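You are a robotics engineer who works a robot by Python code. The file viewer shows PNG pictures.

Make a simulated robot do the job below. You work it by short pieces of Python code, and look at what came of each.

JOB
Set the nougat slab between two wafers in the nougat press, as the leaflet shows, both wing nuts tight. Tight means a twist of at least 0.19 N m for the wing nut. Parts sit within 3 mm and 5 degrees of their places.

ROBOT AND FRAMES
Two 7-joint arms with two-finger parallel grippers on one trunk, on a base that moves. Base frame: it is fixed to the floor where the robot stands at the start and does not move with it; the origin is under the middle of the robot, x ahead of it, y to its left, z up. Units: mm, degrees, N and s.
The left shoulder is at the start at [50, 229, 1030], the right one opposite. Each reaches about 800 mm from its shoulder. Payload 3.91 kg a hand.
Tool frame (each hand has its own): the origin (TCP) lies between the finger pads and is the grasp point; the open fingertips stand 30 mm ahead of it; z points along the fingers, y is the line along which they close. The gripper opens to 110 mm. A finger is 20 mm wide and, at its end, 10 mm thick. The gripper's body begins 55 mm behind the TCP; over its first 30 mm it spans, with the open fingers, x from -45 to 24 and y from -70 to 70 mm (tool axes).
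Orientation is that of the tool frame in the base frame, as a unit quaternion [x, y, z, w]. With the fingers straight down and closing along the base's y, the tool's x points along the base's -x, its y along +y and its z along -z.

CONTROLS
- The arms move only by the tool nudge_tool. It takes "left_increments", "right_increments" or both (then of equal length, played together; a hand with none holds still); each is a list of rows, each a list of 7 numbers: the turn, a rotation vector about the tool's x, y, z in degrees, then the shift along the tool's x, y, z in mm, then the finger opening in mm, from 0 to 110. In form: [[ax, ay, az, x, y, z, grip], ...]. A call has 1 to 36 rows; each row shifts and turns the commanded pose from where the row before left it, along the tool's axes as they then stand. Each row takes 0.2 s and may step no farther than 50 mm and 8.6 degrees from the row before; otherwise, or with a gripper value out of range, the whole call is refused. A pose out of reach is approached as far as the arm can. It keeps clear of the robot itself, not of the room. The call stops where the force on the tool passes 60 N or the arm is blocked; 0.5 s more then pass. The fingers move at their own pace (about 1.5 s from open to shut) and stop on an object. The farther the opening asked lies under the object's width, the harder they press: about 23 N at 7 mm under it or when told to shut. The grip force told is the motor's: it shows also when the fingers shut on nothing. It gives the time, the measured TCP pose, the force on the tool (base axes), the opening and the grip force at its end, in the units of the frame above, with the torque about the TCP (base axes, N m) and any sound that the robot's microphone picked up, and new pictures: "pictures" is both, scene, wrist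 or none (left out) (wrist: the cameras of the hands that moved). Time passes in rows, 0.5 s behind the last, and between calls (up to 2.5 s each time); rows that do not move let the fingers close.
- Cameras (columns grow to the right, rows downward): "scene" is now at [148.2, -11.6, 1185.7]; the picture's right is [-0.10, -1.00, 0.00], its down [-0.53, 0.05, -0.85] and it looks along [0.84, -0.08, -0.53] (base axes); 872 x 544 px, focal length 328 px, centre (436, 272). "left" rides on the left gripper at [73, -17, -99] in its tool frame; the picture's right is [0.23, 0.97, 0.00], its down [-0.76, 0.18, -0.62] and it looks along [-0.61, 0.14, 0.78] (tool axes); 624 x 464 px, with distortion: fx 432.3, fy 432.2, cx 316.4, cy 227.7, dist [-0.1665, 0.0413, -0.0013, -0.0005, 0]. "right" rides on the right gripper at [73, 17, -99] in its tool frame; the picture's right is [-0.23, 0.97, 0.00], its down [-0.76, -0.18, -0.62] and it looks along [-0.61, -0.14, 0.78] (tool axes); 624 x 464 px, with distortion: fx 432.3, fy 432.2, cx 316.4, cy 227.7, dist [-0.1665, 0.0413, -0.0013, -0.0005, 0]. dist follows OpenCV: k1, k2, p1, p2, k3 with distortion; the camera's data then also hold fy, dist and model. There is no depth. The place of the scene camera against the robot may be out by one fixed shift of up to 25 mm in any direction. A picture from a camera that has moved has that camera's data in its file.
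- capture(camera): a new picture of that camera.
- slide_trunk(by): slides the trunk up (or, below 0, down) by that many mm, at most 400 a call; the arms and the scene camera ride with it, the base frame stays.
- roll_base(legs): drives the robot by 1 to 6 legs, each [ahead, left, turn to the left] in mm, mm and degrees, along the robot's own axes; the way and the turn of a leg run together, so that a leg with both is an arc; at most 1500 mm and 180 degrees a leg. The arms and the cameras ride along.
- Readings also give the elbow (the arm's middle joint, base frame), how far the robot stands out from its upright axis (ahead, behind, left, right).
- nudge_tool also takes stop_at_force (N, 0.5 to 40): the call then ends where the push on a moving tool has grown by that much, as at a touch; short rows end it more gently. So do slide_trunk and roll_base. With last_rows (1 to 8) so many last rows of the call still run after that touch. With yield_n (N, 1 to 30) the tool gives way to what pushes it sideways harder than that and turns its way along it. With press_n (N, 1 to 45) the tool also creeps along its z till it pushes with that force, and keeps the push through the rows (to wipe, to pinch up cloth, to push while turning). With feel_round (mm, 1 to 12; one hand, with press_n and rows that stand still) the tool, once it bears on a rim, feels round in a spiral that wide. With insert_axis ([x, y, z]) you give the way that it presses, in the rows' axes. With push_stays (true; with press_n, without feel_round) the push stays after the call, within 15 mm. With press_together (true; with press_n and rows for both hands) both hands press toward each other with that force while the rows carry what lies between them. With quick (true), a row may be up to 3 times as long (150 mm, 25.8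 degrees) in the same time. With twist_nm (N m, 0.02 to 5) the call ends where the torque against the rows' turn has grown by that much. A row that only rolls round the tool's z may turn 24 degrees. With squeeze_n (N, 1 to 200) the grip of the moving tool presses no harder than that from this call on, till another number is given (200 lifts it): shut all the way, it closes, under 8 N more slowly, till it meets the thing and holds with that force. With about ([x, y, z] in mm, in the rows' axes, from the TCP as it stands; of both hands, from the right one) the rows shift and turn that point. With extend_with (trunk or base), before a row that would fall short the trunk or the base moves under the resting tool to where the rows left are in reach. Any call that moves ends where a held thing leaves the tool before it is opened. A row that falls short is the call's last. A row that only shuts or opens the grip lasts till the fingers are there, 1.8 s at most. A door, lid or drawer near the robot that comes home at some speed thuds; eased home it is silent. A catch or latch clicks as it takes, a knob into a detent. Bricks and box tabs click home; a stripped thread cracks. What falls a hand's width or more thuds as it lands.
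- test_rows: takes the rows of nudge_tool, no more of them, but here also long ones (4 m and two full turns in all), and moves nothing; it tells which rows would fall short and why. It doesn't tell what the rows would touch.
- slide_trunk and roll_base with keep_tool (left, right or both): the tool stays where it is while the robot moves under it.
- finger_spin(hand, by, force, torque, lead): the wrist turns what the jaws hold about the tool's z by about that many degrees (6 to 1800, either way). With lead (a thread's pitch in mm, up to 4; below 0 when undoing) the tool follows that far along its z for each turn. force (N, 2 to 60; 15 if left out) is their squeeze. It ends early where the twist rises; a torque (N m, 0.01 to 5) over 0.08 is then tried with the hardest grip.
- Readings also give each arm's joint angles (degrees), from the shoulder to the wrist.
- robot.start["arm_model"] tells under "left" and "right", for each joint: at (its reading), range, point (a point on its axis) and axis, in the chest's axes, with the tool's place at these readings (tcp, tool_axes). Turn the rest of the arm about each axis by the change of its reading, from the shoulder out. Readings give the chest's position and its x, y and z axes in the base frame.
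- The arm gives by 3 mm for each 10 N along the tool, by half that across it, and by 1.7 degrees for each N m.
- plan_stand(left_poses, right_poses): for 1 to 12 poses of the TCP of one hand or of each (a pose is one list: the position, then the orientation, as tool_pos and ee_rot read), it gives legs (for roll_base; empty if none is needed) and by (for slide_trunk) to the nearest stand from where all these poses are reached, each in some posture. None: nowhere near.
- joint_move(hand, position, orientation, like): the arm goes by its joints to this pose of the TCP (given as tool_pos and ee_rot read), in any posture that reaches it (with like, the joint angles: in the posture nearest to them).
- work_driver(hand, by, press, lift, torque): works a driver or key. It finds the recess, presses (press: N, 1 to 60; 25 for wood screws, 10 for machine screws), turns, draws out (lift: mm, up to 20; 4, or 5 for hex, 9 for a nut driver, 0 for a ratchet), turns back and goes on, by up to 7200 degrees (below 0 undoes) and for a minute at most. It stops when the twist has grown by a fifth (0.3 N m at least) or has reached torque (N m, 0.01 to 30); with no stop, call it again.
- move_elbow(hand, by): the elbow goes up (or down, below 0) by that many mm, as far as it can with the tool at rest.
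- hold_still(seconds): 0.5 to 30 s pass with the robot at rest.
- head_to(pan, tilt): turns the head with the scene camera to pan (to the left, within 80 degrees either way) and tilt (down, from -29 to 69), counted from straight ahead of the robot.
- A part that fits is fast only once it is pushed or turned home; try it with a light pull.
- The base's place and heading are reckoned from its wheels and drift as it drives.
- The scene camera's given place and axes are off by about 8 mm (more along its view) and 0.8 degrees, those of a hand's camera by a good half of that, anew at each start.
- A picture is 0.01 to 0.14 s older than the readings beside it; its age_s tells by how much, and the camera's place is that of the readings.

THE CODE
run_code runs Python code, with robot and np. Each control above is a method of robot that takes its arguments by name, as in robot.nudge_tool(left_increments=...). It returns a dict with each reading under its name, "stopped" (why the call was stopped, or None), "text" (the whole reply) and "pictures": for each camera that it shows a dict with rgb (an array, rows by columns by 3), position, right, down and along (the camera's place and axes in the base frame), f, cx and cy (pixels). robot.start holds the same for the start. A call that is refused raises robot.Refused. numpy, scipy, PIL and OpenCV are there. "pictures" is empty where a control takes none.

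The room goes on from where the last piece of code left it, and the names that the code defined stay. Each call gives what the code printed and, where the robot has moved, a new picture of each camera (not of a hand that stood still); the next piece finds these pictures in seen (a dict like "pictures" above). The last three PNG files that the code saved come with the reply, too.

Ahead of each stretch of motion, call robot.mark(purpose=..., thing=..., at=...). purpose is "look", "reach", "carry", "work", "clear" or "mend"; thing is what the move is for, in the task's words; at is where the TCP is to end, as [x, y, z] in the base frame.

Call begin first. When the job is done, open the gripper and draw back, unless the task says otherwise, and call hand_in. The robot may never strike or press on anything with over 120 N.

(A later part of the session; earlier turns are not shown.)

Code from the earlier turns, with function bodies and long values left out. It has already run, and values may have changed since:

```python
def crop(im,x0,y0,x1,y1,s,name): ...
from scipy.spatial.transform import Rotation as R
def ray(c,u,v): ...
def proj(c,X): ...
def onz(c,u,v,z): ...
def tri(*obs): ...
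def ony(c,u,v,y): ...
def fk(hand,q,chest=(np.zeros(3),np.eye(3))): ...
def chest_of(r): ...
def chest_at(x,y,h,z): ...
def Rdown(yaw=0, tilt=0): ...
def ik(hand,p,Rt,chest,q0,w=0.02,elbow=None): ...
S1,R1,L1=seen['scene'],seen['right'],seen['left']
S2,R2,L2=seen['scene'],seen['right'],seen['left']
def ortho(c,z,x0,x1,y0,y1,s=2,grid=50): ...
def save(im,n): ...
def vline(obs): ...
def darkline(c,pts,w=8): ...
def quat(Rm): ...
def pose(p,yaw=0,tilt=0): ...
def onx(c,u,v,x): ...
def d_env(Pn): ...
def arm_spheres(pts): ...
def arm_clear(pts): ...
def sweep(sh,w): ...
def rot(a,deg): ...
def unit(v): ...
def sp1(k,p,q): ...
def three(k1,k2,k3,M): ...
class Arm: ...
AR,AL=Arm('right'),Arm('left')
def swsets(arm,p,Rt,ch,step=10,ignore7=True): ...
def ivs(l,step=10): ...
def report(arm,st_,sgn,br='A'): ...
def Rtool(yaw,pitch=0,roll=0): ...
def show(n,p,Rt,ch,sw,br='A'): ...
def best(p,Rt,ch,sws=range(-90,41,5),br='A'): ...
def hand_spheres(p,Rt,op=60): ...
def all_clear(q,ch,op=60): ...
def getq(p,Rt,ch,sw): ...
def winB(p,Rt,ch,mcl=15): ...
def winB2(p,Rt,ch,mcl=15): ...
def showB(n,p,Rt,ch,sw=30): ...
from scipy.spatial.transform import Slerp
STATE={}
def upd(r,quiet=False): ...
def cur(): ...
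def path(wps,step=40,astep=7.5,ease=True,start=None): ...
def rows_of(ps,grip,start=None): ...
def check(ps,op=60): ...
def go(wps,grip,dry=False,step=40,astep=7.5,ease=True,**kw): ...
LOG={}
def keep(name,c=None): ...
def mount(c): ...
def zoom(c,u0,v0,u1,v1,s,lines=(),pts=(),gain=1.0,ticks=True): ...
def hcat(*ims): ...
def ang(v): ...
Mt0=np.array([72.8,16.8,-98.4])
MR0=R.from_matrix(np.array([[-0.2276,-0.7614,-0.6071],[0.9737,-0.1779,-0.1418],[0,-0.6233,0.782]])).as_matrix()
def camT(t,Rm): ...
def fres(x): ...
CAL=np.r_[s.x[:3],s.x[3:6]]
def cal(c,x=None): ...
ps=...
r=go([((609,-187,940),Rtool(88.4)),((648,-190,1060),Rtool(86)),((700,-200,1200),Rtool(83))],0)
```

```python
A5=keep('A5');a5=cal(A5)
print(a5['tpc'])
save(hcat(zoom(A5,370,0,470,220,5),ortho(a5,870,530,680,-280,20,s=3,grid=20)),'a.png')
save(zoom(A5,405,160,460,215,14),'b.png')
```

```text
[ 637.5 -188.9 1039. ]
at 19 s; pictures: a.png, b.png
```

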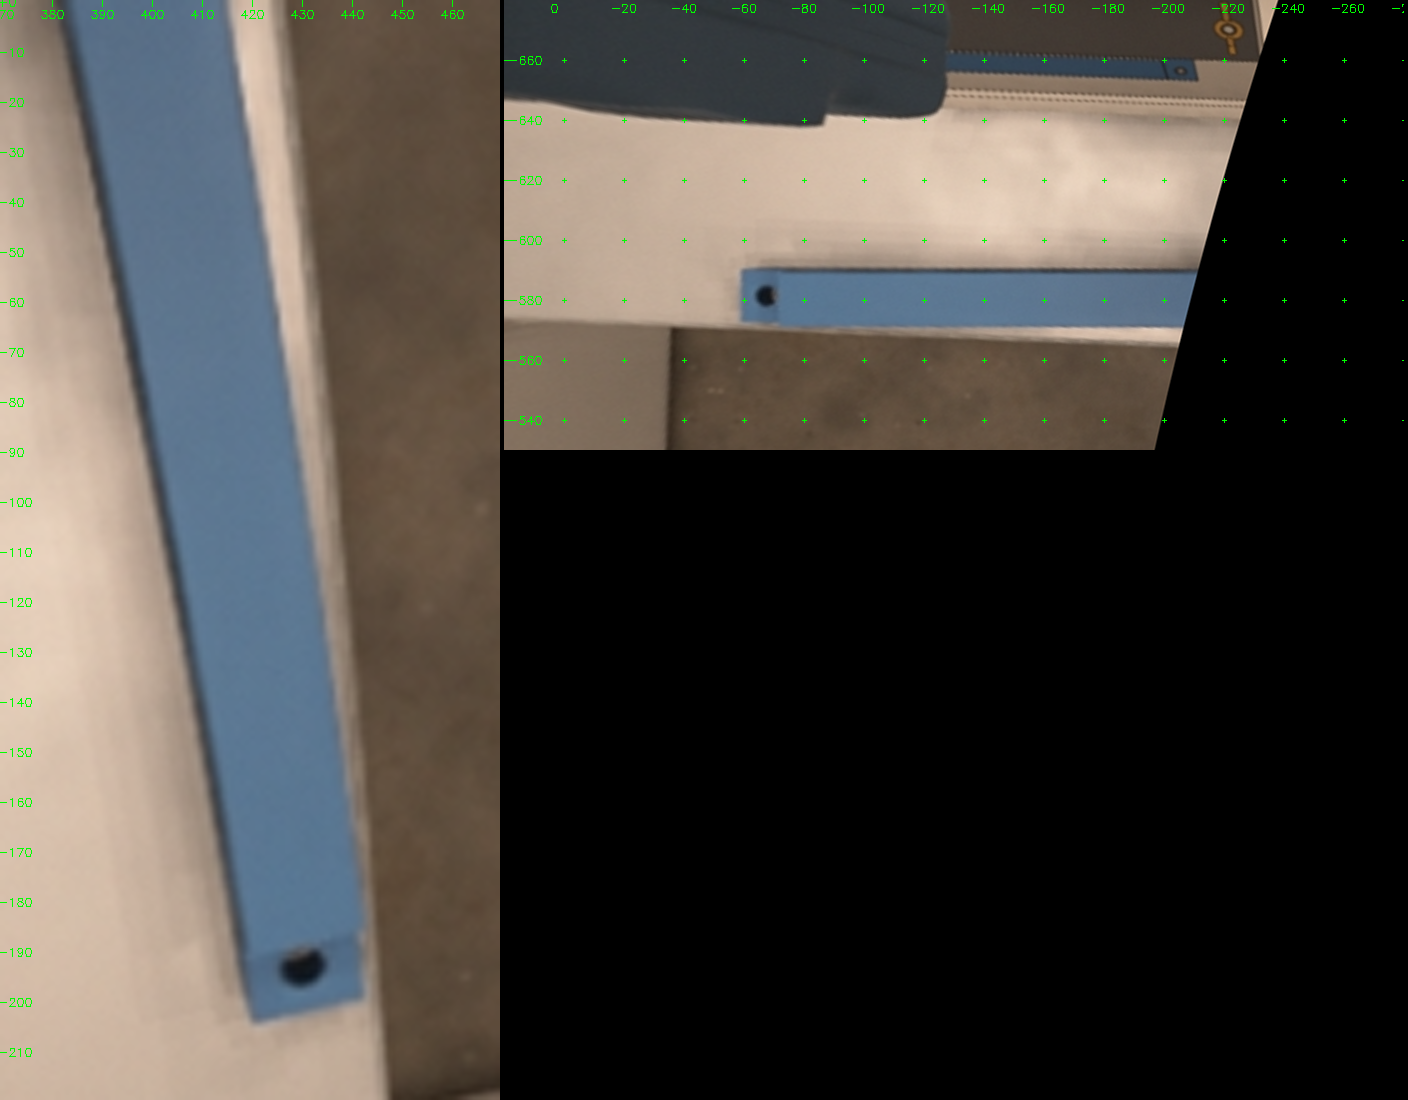

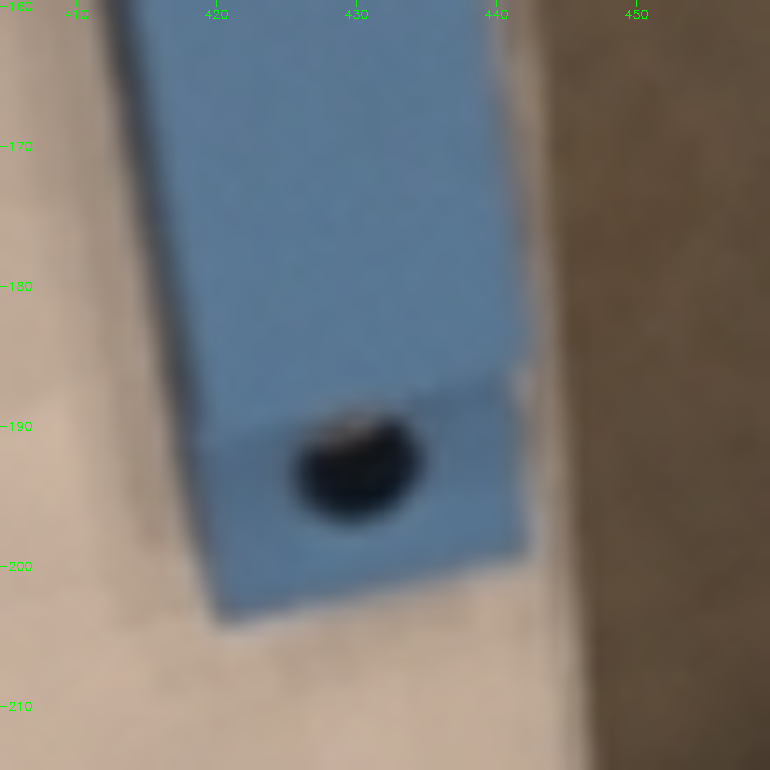

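```python
ZT=863.0
hf=onz(a5,429.7,192.7,ZT+7);e1=onz(a5,384.5,2,ZT+14);e2=onz(a5,415.3,2,ZT+14);e3=onz(a5,419.2,190,ZT+14);e4=onz(a5,442.6,184,ZT+14)
print(hf,e1,e2,e3,e4,ang(e3-e1),ang(e4-e2))
g=np.array([hf[0]-0.3,hf[1]-98,0])
robot.mark(purpose='mend',thing='long bar',at=[g[0],g[1],962])
r=go([(g+[8,-3,990],Rtool(89.5)),(g+[0,0,962],Rtool(89.8))],42,step=25)
```

```text
[581.7 -67.7 870. ] [ 589.3 -210.8  877. ] [ 572.1 -206.4  877. ] [589.9 -77.3 877. ] [572.4 -77.8 877. ] 89.74800057317165 89.88770362915366
rows 7 hand clear wall/back/leaflet/table [276.6 452.9  56.2  70. ] wrist dist 234..261
t 21.2 stop: None | p [ 579.1 -165.9  962.9] yaw 89.51 tiltvec [ 0.2  0.1 -0. ] F [0.2, 0.5, -0.3] T [-0.03, -0.01, -0.01] open 42.5 gf 0.1
  q [  65.7  124.3 -112.5  141.2   62.3  -53.5   -8.2] el [524.8, -396.9, 1341.5] sw 57 cl [ 94.3 521.5 152.2 244.2] chest [158.7, -48.7, 1279.8]
   right joints allow a turn about the tool's z of: [200.0, -310.0]
at 21 s; pictures: scene, right
```

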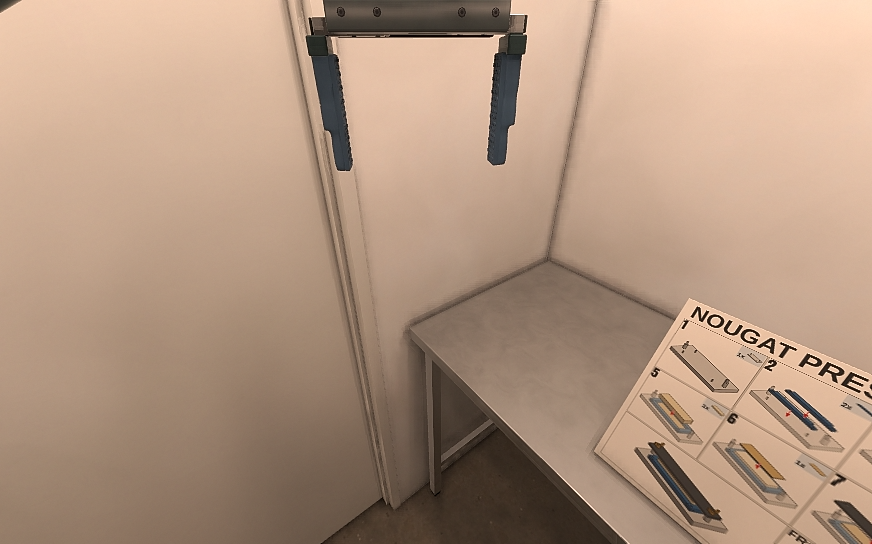

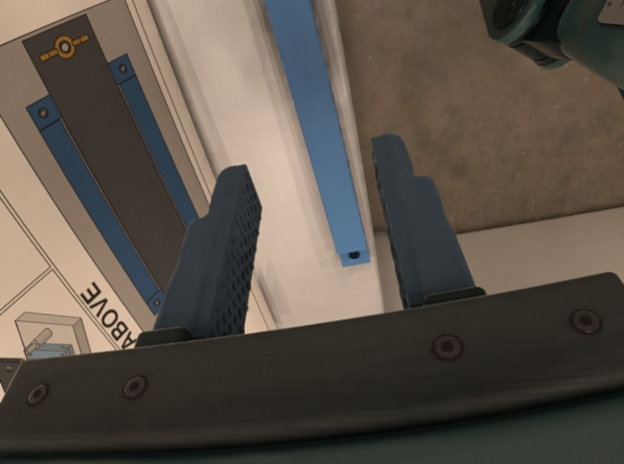

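```python
A6=keep('A6');a6=cal(A6);print(a6['tpc'],np.round(np.degrees(R.from_matrix(Rtool(89.8).T@a6['tRc']).as_rotvec()),2))
def edge_pts(c,A,B,n=20,w=5,chan=None,sign=0):
    """subpixel edge near the projection of segment A-B; returns pixels"""
    im=c['rgb'].astype(np.float32)
    g=(im[...,2]-im[...,0]) if chan is None else chan(im)
    out=[]
    from scipy.ndimage import map_coordinates,gaussian_filter1d
    for t in np.linspace(0,1,n):
        X=np.array(A)+t*(np.array(B)-np.array(A));uv=proj(c,X)[0];d=unit(proj(c,X+unit(np.array(B)-np.array(A))*0.5)[0]-uv);nn=np.array([-d[1],d[0]])
        if not(2<uv[0]<621 and 2<uv[1]<461): continue
        s_=np.arange(-w,w+.01,0.1)
        pr=np.mean([map_coordinates(g,[uv[1]+s_*nn[1]+k*d[1],uv[0]+s_*nn[0]+k*d[0]],order=1,mode='nearest') for k in(-1.5,-0.5,0.5,1.5)],0)
        dp=gaussian_filter1d(pr,8,order=1);dp=np.abs(dp) if sign==0 else dp*sign
        out.append(uv+s_[dp.argmax()]*nn)
    return np.array(out)
def edge_line(c,A,B,**k):
    uv=edge_pts(c,A,B,**k);z=A[2];X=np.array([onz(c,u,v,z) for u,v in uv])[:,:2]
    d=unit((np.array(B)-np.array(A))[:2]);nn=np.array([-d[1],d[0]]);s_=(X-np.array(A)[:2])@d;o=(X-np.array(A)[:2])@nn
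    ok=np.ones(len(o),bool)
    for _ in range(4):
        pf=np.polyfit(s_[ok],o[ok],1);e=o-np.polyval(pf,s_);ok=np.abs(e)<=max(2.5*np.median(np.abs(e))*1.5,0.05)
    L=np.linalg.norm((np.array(B)-np.array(A))[:2])
    a=np.r_[np.array(A)[:2]+nn*pf[1],z];b=np.r_[np.array(B)[:2]+nn*np.polyval(pf,L),z]
    return a,b,round(float(ang(b-a)),2),round(float(e[ok].std()),2)
print(edge_line(a6,[589.7,-195,877],[590,-85,877]));print(edge_line(a6,[572.2,-195,877],[572.4,-85,877]))
save(zoom(A6,325,230,385,280,14),'a.png')
```

```text
[ 581.  -165.8  961.4] [0.1 0.2 0.3]
(array([ 588.9, -195. ,  877. ]), array([589., -85., 877.]), 89.96, 0.02)
(array([ 571.1, -195. ,  877. ]), array([571.3, -85. , 877. ]), 89.91, 0.04)
at 21 s; pictures: a.png
```

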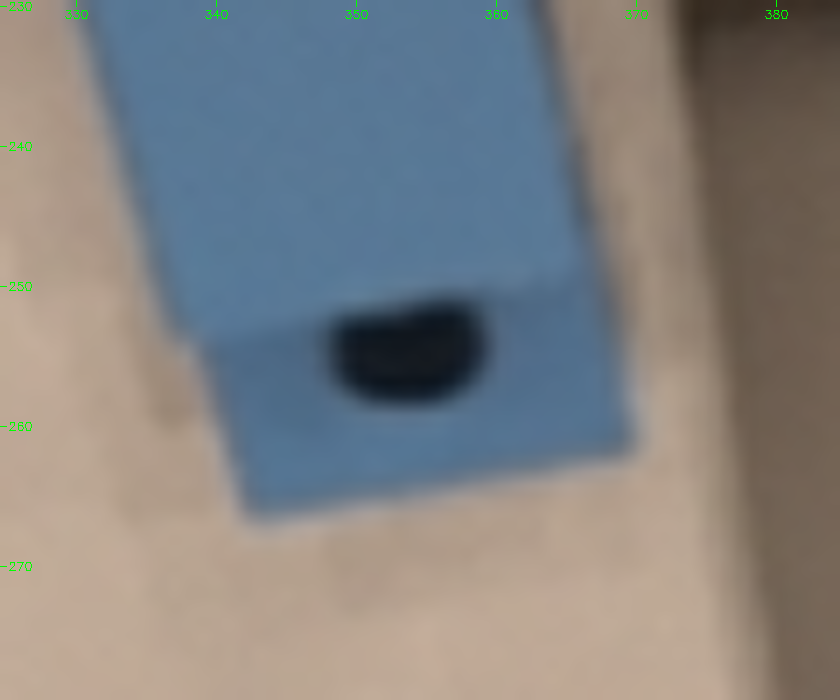

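```python
print(onz(a6,353.7,254.2,870),(onz(a6,342.5,267,870)+onz(a6,370.2,262,870))/2)
CMD=[a6['tpc'].copy()*0.5+0.5*np.r_[g[:2],962],R.from_matrix([a6['tRc'],Rtool(89.8)]).mean().as_matrix()]
def cur(): return CMD[0].copy(),CMD[1].copy()
def meas(): return np.array(STATE['right_tool_pos'],float),R.from_quat(STATE['right_ee_rot']).as_matrix()
def yawof(Rm): return np.degrees(np.arctan2(-Rm[1,0],-Rm[0,0]))
def pstr(p,Rm): return '%s yaw %.2f tilt %s'%(np.round(p,1),yawof(Rm),np.round(np.degrees(R.from_matrix(Rdown(yawof(Rm)).T@Rm).as_rotvec())[:2],2).tolist())
FLAG={'reset':False}
def upd(r,quiet=False):
    STATE.update({k:v for k,v in r.items() if k not in('pictures',)})
    q=np.array(STATE['right_joint angles']);pts=fk('right',q,chest_of(STATE))[2]
    if not quiet:
        print('t',r.get('time'),'| meas',pstr(*meas()),'F',r.get('right_wrist_force'),'T',r.get('right_torque'),'open',r.get('right_opening'),'gf',r.get('right_finger_force'))
        print('  q',np.round(q),'el',STATE['right_elbow'],'sw %d'%AR.swivel(pts),'cl',np.round(arm_clear(pts)),'chz',STATE['chest position'][2])
        known=('time','left_','right_','trunk travel','robot x','stands out','chest','head pan')
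        ex=[l for l in r['text'].split('\n') if not l.startswith(known)]
        if ex: print('  ',' | '.join(ex))
    return r
def play(ps,grip,**kw):
    r=robot.nudge_tool(right_increments=rows_of(ps,grip),**kw);upd(r)
    if r['stopped'] or any(k in kw for k in('press_n','yield_n','feel_round')): CMD[:]=meas();FLAG['reset']=True
    else: CMD[:]=[np.array(ps[-1][0],float),ps[-1][1]]
    return r
def go(wps,grip,dry=False,step=40,astep=7.5,ease=True,tail=(),**kw):
    ps=path(wps,step,astep,ease);gr=list(np.broadcast_to(np.array(grip,float),(len(ps),)))
    check(ps,float(np.max(grip)))
    for gg in tail: ps.append(ps[-1]);gr.append(gg)
    t=robot.test_rows(right_increments=rows_of(ps,gr))['text']
    if dry or t!='every row is in reach':
        print('TEST:',t);return None
    return play(ps,gr,**kw)
def keep(name,c=None,k=0.5):
    c=c or seen['right'];d=dict(c);d['op']=STATE['right_opening'];d['chest']=chest_of(STATE);d['q']=np.array(STATE['right_joint angles'])
    a=cal(d);print(name,'settled',pstr(a['tpc'],a['tRc']),'| cmd',pstr(*CMD))
    if FLAG['reset']: k=1;FLAG['reset']=False
    CMD[0]=CMD[0]+k*(a['tpc']-CMD[0]);CMD[1]=Slerp([0,1],R.from_matrix([CMD[1],a['tRc']]))(k).as_matrix()
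    d['tp'],d['tR']=cur();LOG[name]=d;return cal(d)
A6['cmd']=cur()
robot.mark(purpose='mend',thing='long bar',at=[580.2,-165.8,894.2])
r=go([((580.2,-165.8,894.2),Rtool(89.9))],[42,40,38,36,34],step=25,tail=[0])
```

```text
[580.3 -69.9 870. ] [580.3 -61.2 870. ]
rows 5 hand clear wall/back/leaflet/table [294.3 502.9  37.9   2.2] wrist dist 246..282
t 23.3 | meas [ 579.5 -162.4  895.3] yaw 89.84 tilt [0.08, 0.08] F [0.4, -0.6, 0.4] T [0.0, 0.01, 0.02] open 17.1 gf 22.7
  q [  69.  112. -127.  133.   49.  -45.    4.] el [577.4, -364.6, 1305.3] sw 47 cl [123. 500. 122. 177.] chz 1280.1
   right joints allow a turn about the tool's z of: [200.0, -300.0]
at 23 s; pictures: scene, right
```

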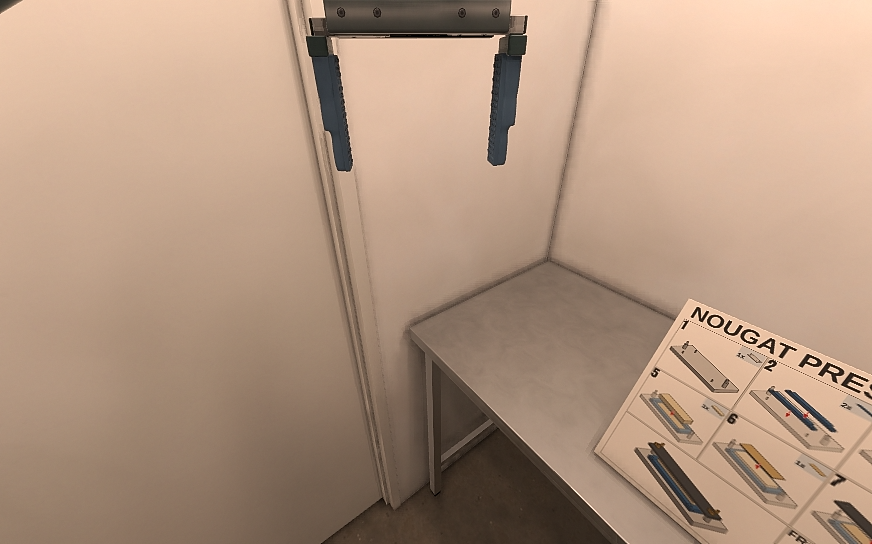

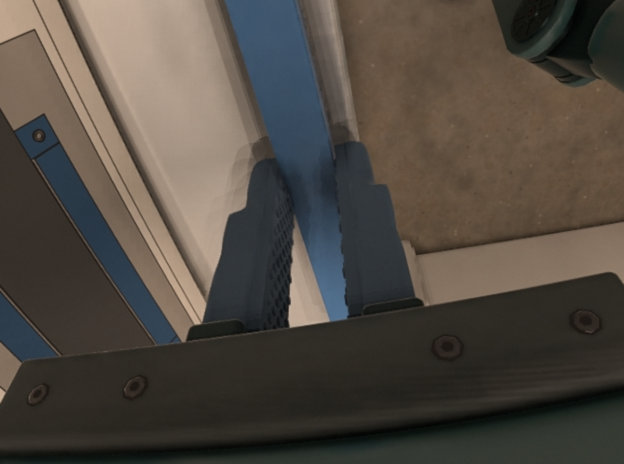

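```python
a7=keep('A7');print('fk',fk('right',LOG['A7']['q'],LOG['A7']['chest'])[0],STATE['chest position'],STATE['robot x, y, heading'])
print(edge_line(a7,[589,-210,877],[589,-180,877]));print(edge_line(a7,[571.2,-210,877],[571.2,-180,877]))
p,Rm=cur()
robot.mark(purpose='carry',thing='long bar',at=[p[0]+12,p[1],p[2]+22])
ps=[(p+[0,0,3],Rm),(p+[2,0,9],Rm),(p+[7,0,17],Rm),(p+[12,0,22],Rm),(p+[12,0,22],Rm),(p+[12,0,22],Rm)]
r=play(ps,0)
```

```text
A7 settled [ 580.5 -163.8  895.1] yaw 89.86 tilt [0.06, 0.07] | cmd [ 580.2 -165.8  894.2] yaw 89.90 tilt [0.0, 0.0]
fk [ 579.3 -164.4  895. ] [158.8, -48.7, 1280.1] [160.1, -47.6, 58.0]
(array([ 588.6, -210. ,  877. ]), array([ 588.7, -180. ,  877. ]), 89.82, 0.02)
(array([ 571., -210.,  877.]), array([ 571.2, -180. ,  877. ]), 89.66, 0.04)
t 24.7 | meas [ 592.7 -165.5  917.8] yaw 89.84 tilt [0.08, 0.08] F [0.4, 0.4, -1.1] T [0.02, 0.02, -0.03] open 17.1 gf 23.0
  q [  66.  116. -120.  134.   56.  -47.   -4.] el [561.1, -373.7, 1317.3] sw 51 cl [114. 509. 121. 199.] chz 1280.2
   right joints allow a turn about the tool's z of: [200.0, -320.0]
at 25 s; pictures: scene, right
```

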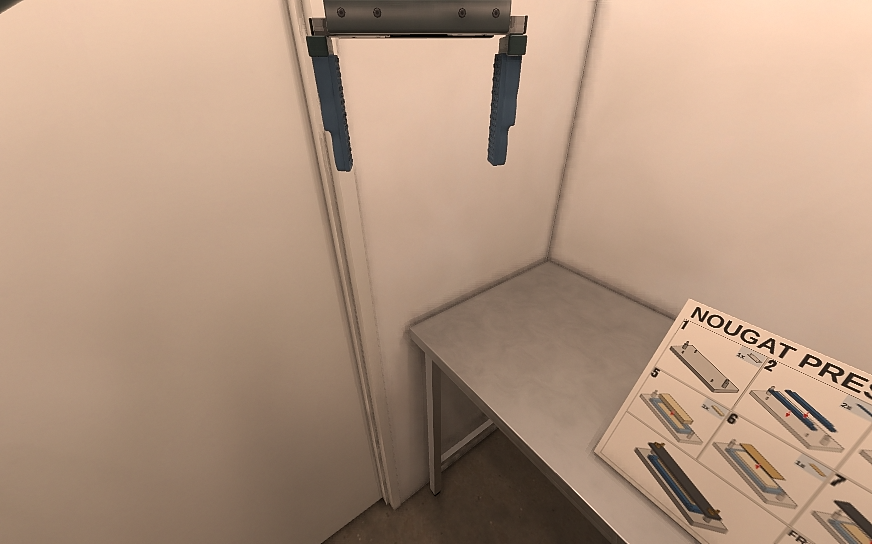

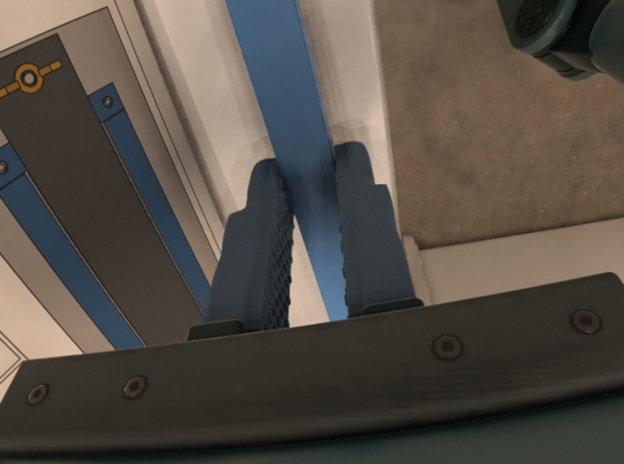

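```python
a8=keep('A8')
def tcam(c):
    d=dict(c);Rn=R.from_rotvec(np.radians(CAL[3:6])).as_matrix()@MR0
    d.update(position=Mt0+CAL[:3],right=Rn[:,0],down=Rn[:,1],along=Rn[:,2]);return d
def bar_in_hand(c,z=17.2,w=8.8,x0=14,x1=50,far=True):
    t=tcam(c);o=[]
    for s_ in(-1,1):
        a,b,an,sd=edge_line(t,[x0,s_*w,z],[x1,s_*w,z]);o.append((round(a[1],2),round(b[1],2),sd))
    if far:
        a,b,an,sd=edge_line(t,[-68,-w,z],[-40,-w,z],w=3);o.append((round(a[1],2),round(b[1],2),sd))
    return o
for n in('A3','A7','A8'): print(n,bar_in_hand(LOG[n],x1=30 if n=='A3' else 50))
```

```text
A8 settled [ 592.9 -165.5  917.9] yaw 89.86 tilt [0.16, 0.09] | cmd [ 592.3 -164.8  916.7] yaw 89.88 tilt [0.03, 0.04]
A3 [(np.float64(-8.25), np.float64(-8.27), 0.03), (np.float64(9.18), np.float64(9.24), 0.05), (np.float64(-8.18), np.float64(-8.22), 0.02)]
A7 [(np.float64(-8.03), np.float64(-8.04), 0.03), (np.float64(9.31), np.float64(9.41), 0.04), (np.float64(-8.14), np.float64(-8.2), 0.0)]
A8 [(np.float64(-8.03), np.float64(-7.97), 0.02), (np.float64(9.57), np.float64(9.39), 0.06), (np.float64(-8.13), np.float64(-8.21), 0.01)]
at 25 s; pictures: none, as the robot has not moved
```

```python
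robot.mark(purpose='carry',thing='long bar',at=[700,-200,1200])
r=go([((640,-180,1040),Rtool(87)),((700,-200,1200),Rtool(83))],0,step=32)
if r and not r['stopped']:
    A9=robot.capture(camera='right')['pictures']['right'];A9=dict(A9);save(A9['rgb'],'a.png')
    print(r['robot x, y, heading'],r['stands out'])
```

```text
rows 12 hand clear wall/back/leaflet/table [265.6 380.7  55.6  37.6] wrist dist 265..346
t 27.5 | meas [ 700.1 -199.  1203. ] yaw 82.94 tilt [-0.26, -0.23] F [-0.9, 0.0, -0.9] T [0.0, -0.03, 0.01] open 17.1 gf 23.0
  q [ 64. 135. -60. 118. 111. -91. -37.] el [477.5, -404.8, 1378.7] sw 80 cl [ 85. 398. 229. 385.] chz 1278.9
   right joints allow a turn about the tool's z of: [220.0, -140.0]
[160.1, -47.6, 58.0] [460.0, 295.0, 295.0, 601.0]
at 28 s; pictures: scene, right, a.png
```

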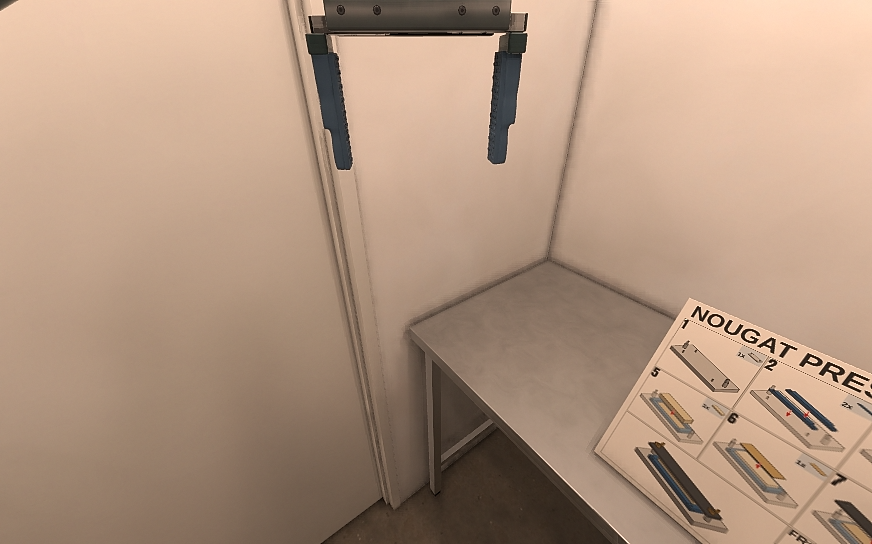

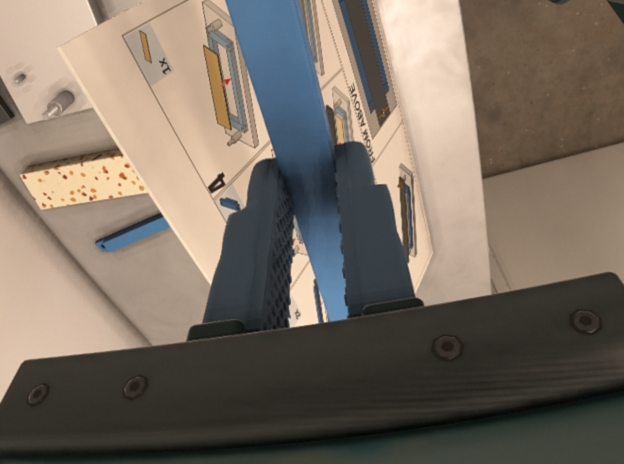

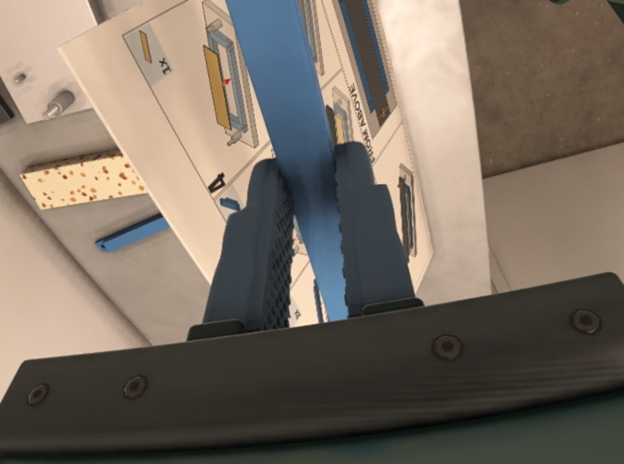

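```python
a9=keep('A9')
robot.mark(purpose='carry',thing='long bar',at=[905,-245,1202])
a=R.from_euler('z',-58,degrees=True).apply([205,-45,0])
r=upd(robot.roll_base(legs=[[float(a[0]),float(a[1]),0]]));CMD[:]=meas();FLAG['reset']=True
print(r['robot x, y, heading'],r['stopped'])
```

```text
A9 settled [ 703.1 -200.8 1201.9] yaw 82.96 tilt [-0.09, -0.22] | cmd [ 700. -200. 1200.] yaw 83.00 tilt [0.0, 0.0]
t 30.1 | meas [ 898.4 -238.2 1202. ] yaw 83.10 tilt [-0.26, -0.23] F [0.6, 0.4, -0.1] T [-0.02, -0.01, 0.0] open 17.1 gf 23.1
  q [ 64. 135. -60. 118. 111. -91. -37.] el [674.5, -443.2, 1378.6] sw 80 cl [ 51. 201. 188. 350.] chz 1280.0
[354.8, -81.5, 58.1] None
at 30 s; pictures: scene, right, left
```

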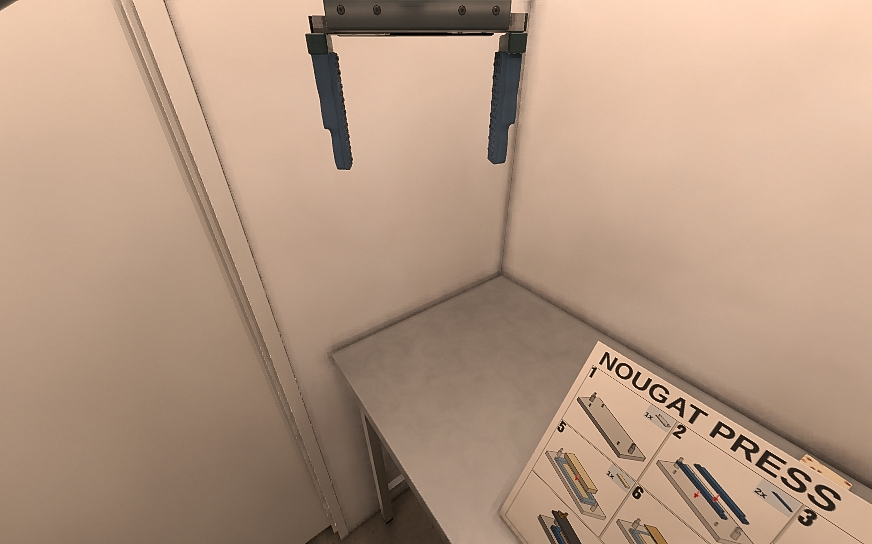

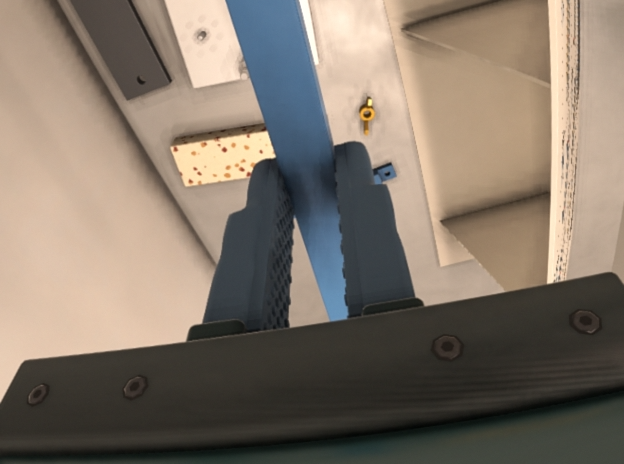

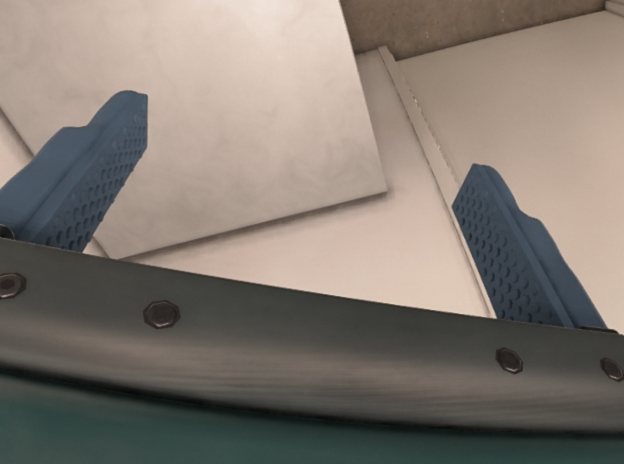

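```python
b1=keep('B1');print(STATE['chest position'])
ZP=ZT+21
print('nut2',onz(b1,367,114,ZT+9),'wings',onz(b1,370,97,ZT+18),onz(b1,365,135,ZT+18))
print('bar2 near hole',onz(b1,387,173,ZT+7),'pin BL',onz(b1,202,36,ZP),'base BL corner',onz(b1,195,88,ZP),'plate hole',onz(b1,141,80,ZT+10),'plate corners',onz(b1,127,100,ZT+10),onz(b1,166,86,ZT+10))
print('foot back edge',onz(b1,384,2,ZT+2),onz(b1,440,266,ZT+2),'gussets',onz(b1,402,29,ZT+2),onz(b1,440,222,ZT+2))
print('top edge',onz(b1,580,5,1131),onz(b1,567,280,1131),'table back edge',onz(b1,60,20,ZT),onz(b1,215,262,ZT))
save(ortho(b1,ZT+5,720,1200,-260,200,s=2.5),'a.png')
```

```text
B1 settled [ 897.6 -238.1 1201.8] yaw 83.00 tilt [-0.3, -0.27] | cmd [ 898.4 -238.2 1202. ] yaw 83.10 tilt [-0.26, -0.23]
[356.4, -86.6, 1280.0]
nut2 [ 881.2 -115.3  872. ] wings [ 872.7 -136.4  881. ] [889.8 -96.8 881. ]
bar2 near hole [879.9 -35.1 870. ] pin BL [1003.1 -252.6  884. ] base BL corner [1034.2 -209.2  884. ] plate hole [1087.2 -236.   873. ] plate corners [1113.6 -223.1  873. ] [1065.9 -220.   873. ]
foot back edge [ 832.6 -217.7  865. ] [846.4 143.8 865. ] gussets [ 822.8 -187.4  865. ] [832.9  64.3 865. ]
top edge [ 781.  -251.9 1131. ] [ 787.4  -92.2 1131. ] table back edge [1136.8 -322.6  863. ] [1141.7   26.2  863. ]
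at 30 s; pictures: a.png
```

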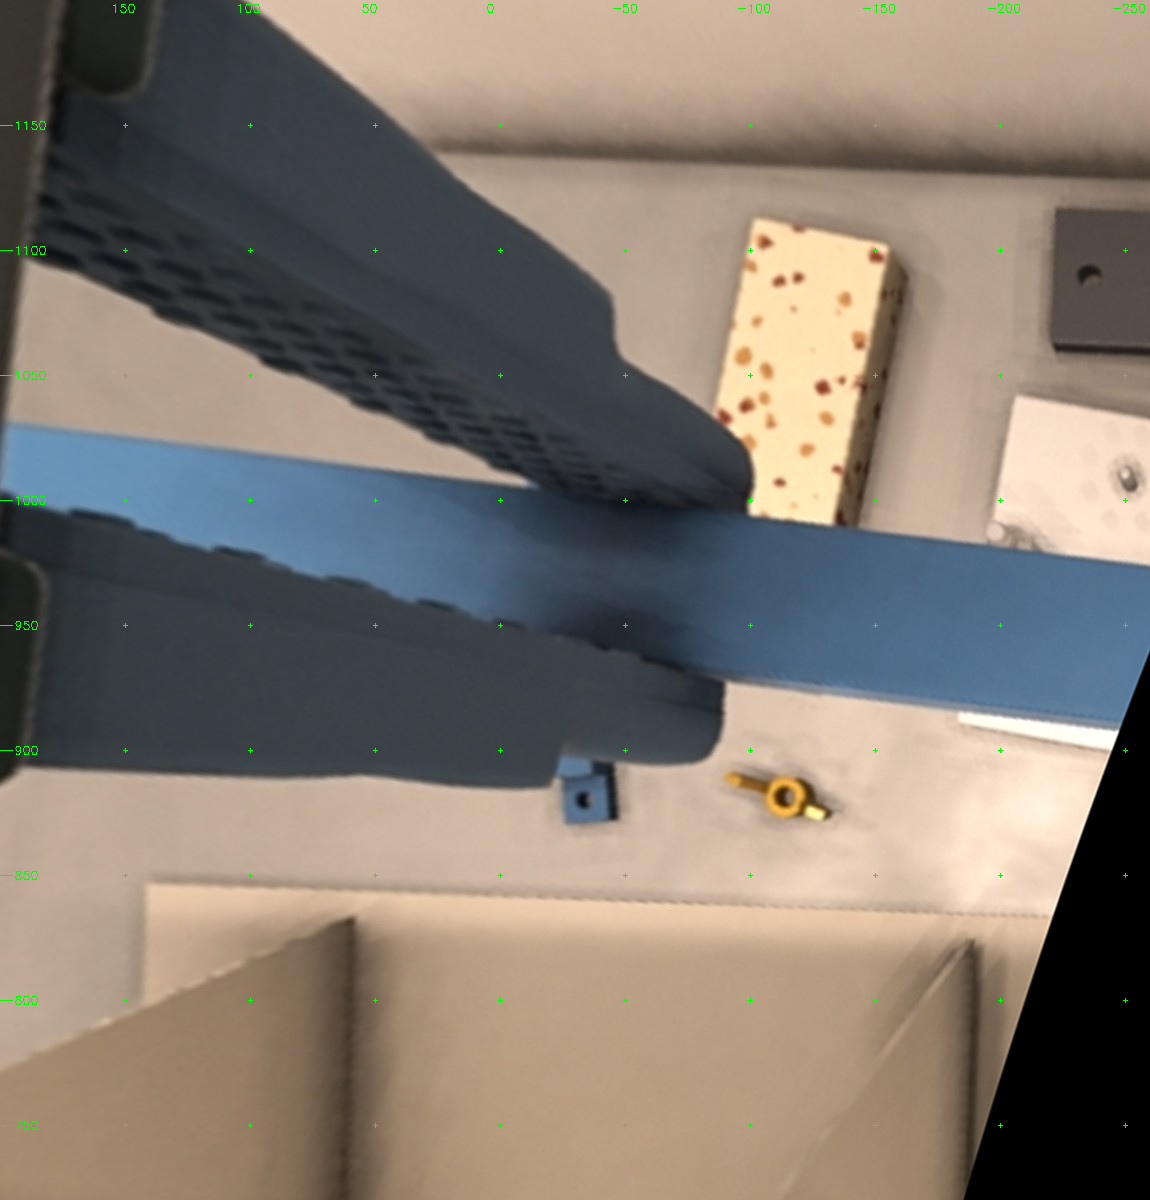

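```python
save(hcat(zoom(b1,175,10,260,100,8),zoom(b1,345,85,405,190,7)),'a.png')
r1,r2=cal(R1),cal(R2)
save(np.vstack([ortho(r1,ZP,840,1060,-520,-170,s=4),ortho(r2,ZP,840,1060,-520,-170,s=4)]),'b.png')
```

```text
at 30 s; pictures: a.png, b.png
```

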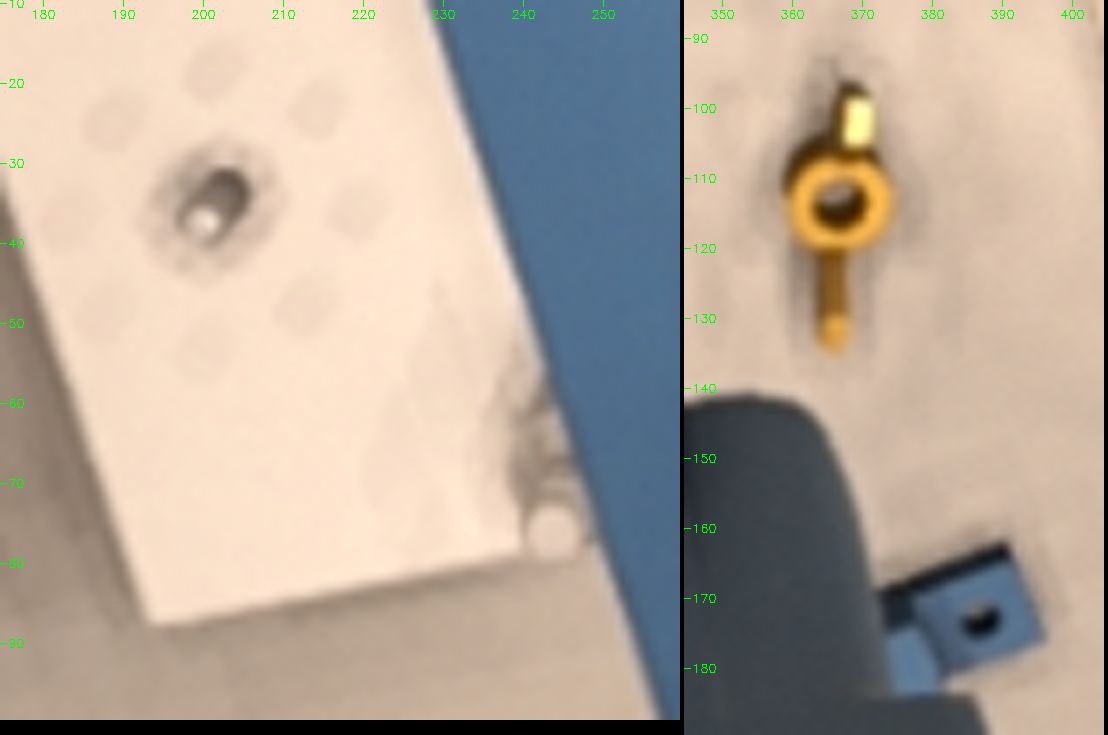

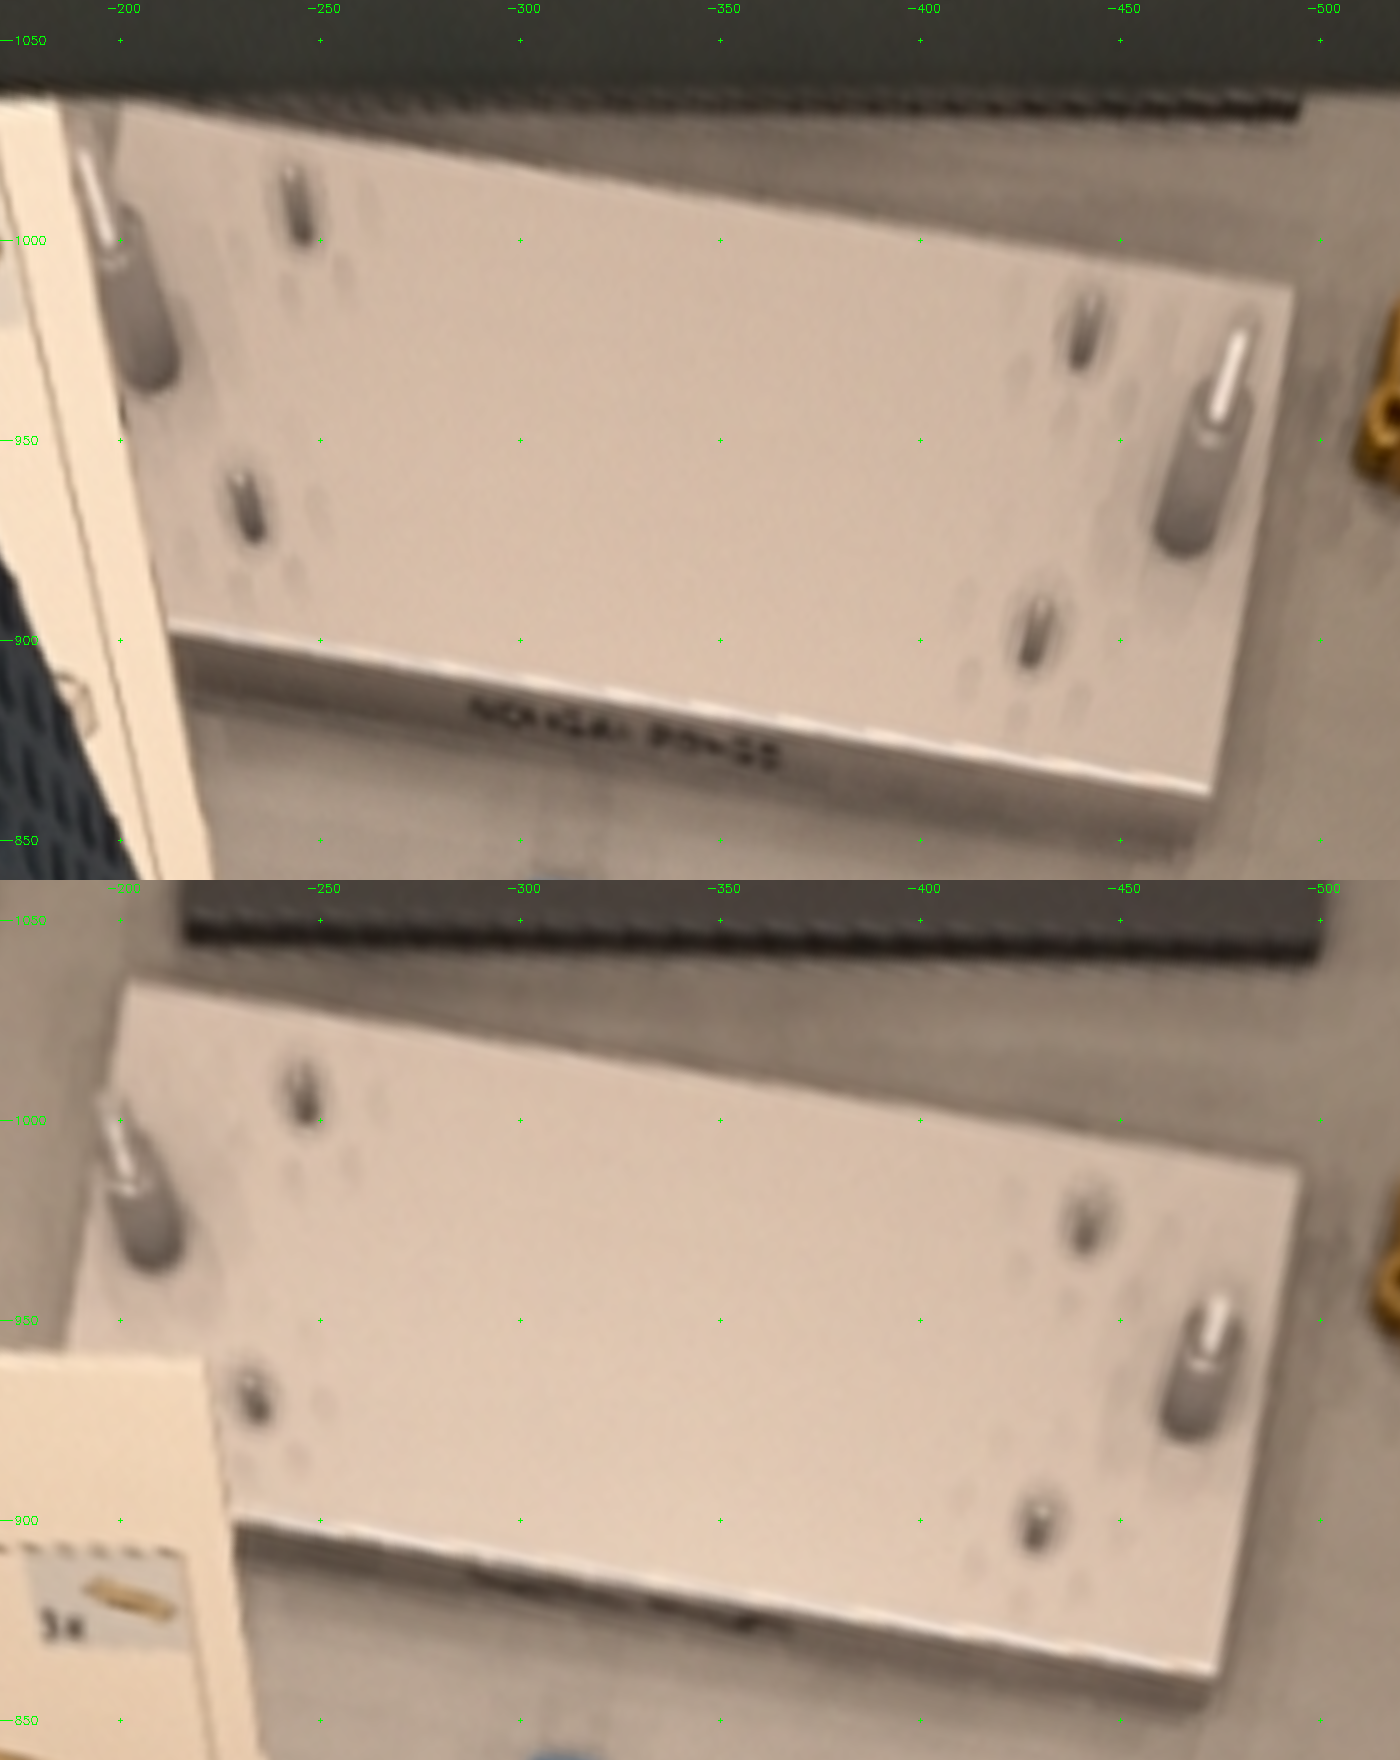

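```python
ZP=883.0
gray=lambda im:im.mean(2)
BLp=onz(b1,202.6,33.9,ZP);print(BLp)
eb=edge_line(b1,onz(b1,166,5,ZP),onz(b1,191,80,ZP),chan=gray);ee=edge_line(b1,onz(b1,197,87,ZP),onz(b1,236,80,ZP),chan=gray);print(eb,ee)
def uv_(th): t=np.radians(th);return np.array([np.cos(t),np.sin(t),0]),np.array([np.sin(t),-np.cos(t),0])
TH=80.0;U,V=uv_(TH)   # U along the press (to the left), V to the back
PC=BLp-98.35*U-37.65*V;print('press centre',PC,'edge offsets',(eb[0]-PC)@V,(eb[1]-PC)@V,(ee[0]-PC)@U)
tgt=PC+37.65*V;tgt[2]=980
robot.mark(purpose='carry',thing='long bar',at=[float(a) for a in tgt])
r=upd(robot.slide_trunk(by=-60));CMD[:]=meas()
r=go([(tgt+[-12,20,45],Rtool(80.5)),(tgt,Rtool(TH))],0,step=32)
```

```text
[1002. -254.  883.]
(array([1021.5, -291. ,  883. ]), array([1034.7, -218. ,  883. ]), 79.73, 0.05) (array([1032.3, -208.9,  883. ]), array([ 992.1, -201.5,  883. ]), 169.56, 0.06)
press centre [ 947.8 -344.3  883. ] edge offsets 63.24855843186201 63.592298430007 147.9979886217542
t 31.4 | meas [ 897.7 -238.7 1141.6] yaw 83.10 tilt [-0.26, -0.23] F [-0.6, 0.1, -1.4] T [0.0, -0.01, 0.0] open 17.1 gf 22.9
  q [ 64. 135. -60. 118. 111. -91. -37.] el [676.0, -442.4, 1318.6] sw 80 cl [ 51. 201. 150. 290.] chz 1220.0
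rows 9 hand clear wall/back/leaflet/table [123.6  91.6  81.5  88. ] wrist dist 354..450
t 33.6 | meas [ 984.8 -353.5  978.8] yaw 79.86 tilt [0.32, -0.03] F [0.2, 1.2, -0.8] T [0.04, 0.01, -0.01] open 17.1 gf 23.4
  q [ 70. 126. -95.  92. 102. -68. -58.] el [715.5, -435.7, 1275.0] sw 66 cl [ 57. 113. 116. 261.] chz 1220.0
   right joints allow a turn about the tool's z of: [260.0, -110.0]
at 34 s; pictures: scene, right, left
```

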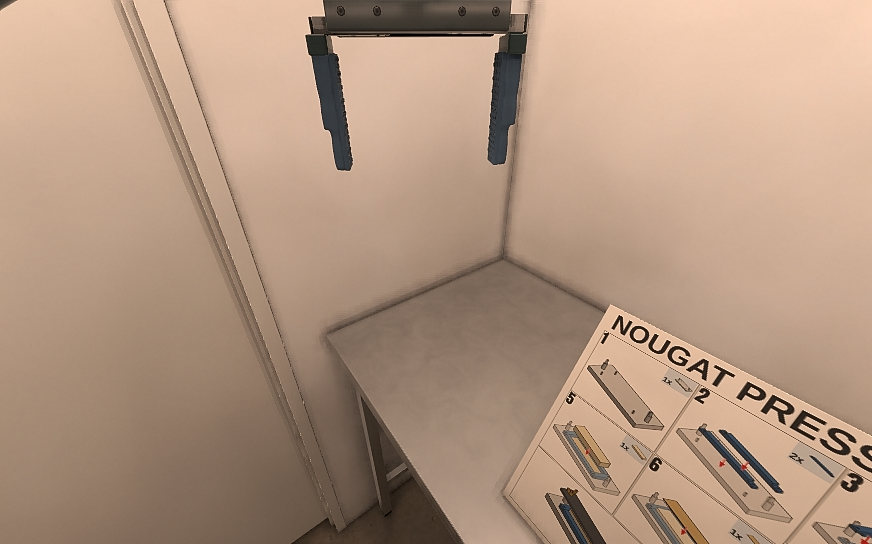

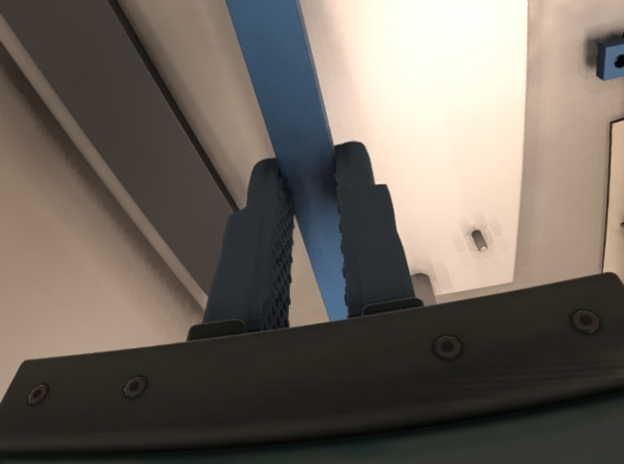

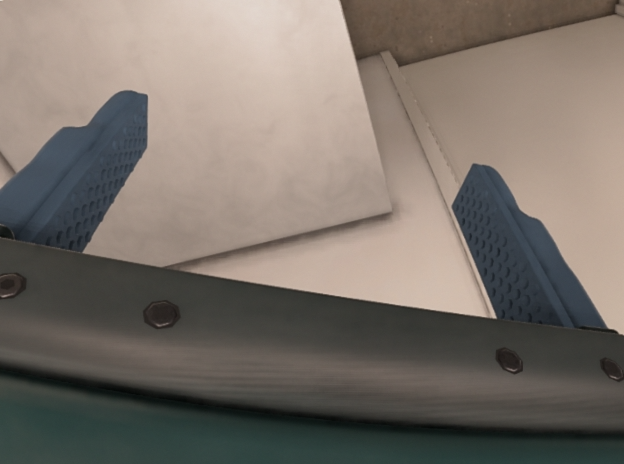

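```python
b2=keep('B2');print(bar_in_hand(LOG['B2']))
def PP(u,v,z=0): return PC+u*U+v*V+np.array([0,0,z])
def circ(c,r,n=24): t=np.linspace(0,2*np.pi,n+1);return np.array(c)+r*np.c_[np.cos(t),np.sin(t),0*t]
def seg(a,b,n=12): return np.linspace(a,b,n)
def rect(hu,hv,z,cu=0,cv=0): 
    c=[PP(cu-hu,cv-hv,z),PP(cu+hu,cv-hv,z),PP(cu+hu,cv+hv,z),PP(cu-hu,cv+hv,z)];return np.vstack([seg(c[i],c[(i+1)%4]) for i in range(4)])
def press_lines():
    L=[rect(148.3,63.6,0)]
    for a in(-1,1):
        for b in(-1,1): L+=[circ(PP(a*98.35,b*37.65),2.5),circ(PP(a*98.35,b*37.65,10),2.5)]
        L+=[circ(PP(a*130.8,0),7.5),circ(PP(a*130.8,0,30),7.5)]
    return L
def vis(c,Ls):
    o=[]
    for L in Ls:
        q=(L-c['position'])@np.stack([c['right'],c['down'],c['along']],1);ok=(q[:,2]>5)&(np.hypot(q[:,0],q[:,1])<1.25*q[:,2])
        if ok.sum()>1:
            i=np.where(ok)[0]
            for part in np.split(i,np.where(np.diff(i)>1)[0]+1):
                if len(part)>1:o.append(L[part])
    return o
save(hcat(zoom(b2,440,210,530,300,8,vis(b2,press_lines())),zoom(b2,440,210,530,300,8)),'a.png')
save(zoom(b2,0,0,624,340,2.4,vis(b2,press_lines())),'b.png')
```

```text
B2 settled [ 986.8 -353.7  979.6] yaw 79.95 tilt [0.26, 0.06] | cmd [ 984.9 -350.8  980. ] yaw 80.00 tilt [0.0, 0.0]
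[(np.float64(-7.95), np.float64(-7.9), 0.02), (np.float64(9.87), np.float64(9.58), 0.04), (np.float64(-8.17), np.float64(-8.2), 0.02)]
at 34 s; pictures: a.png, b.png
```

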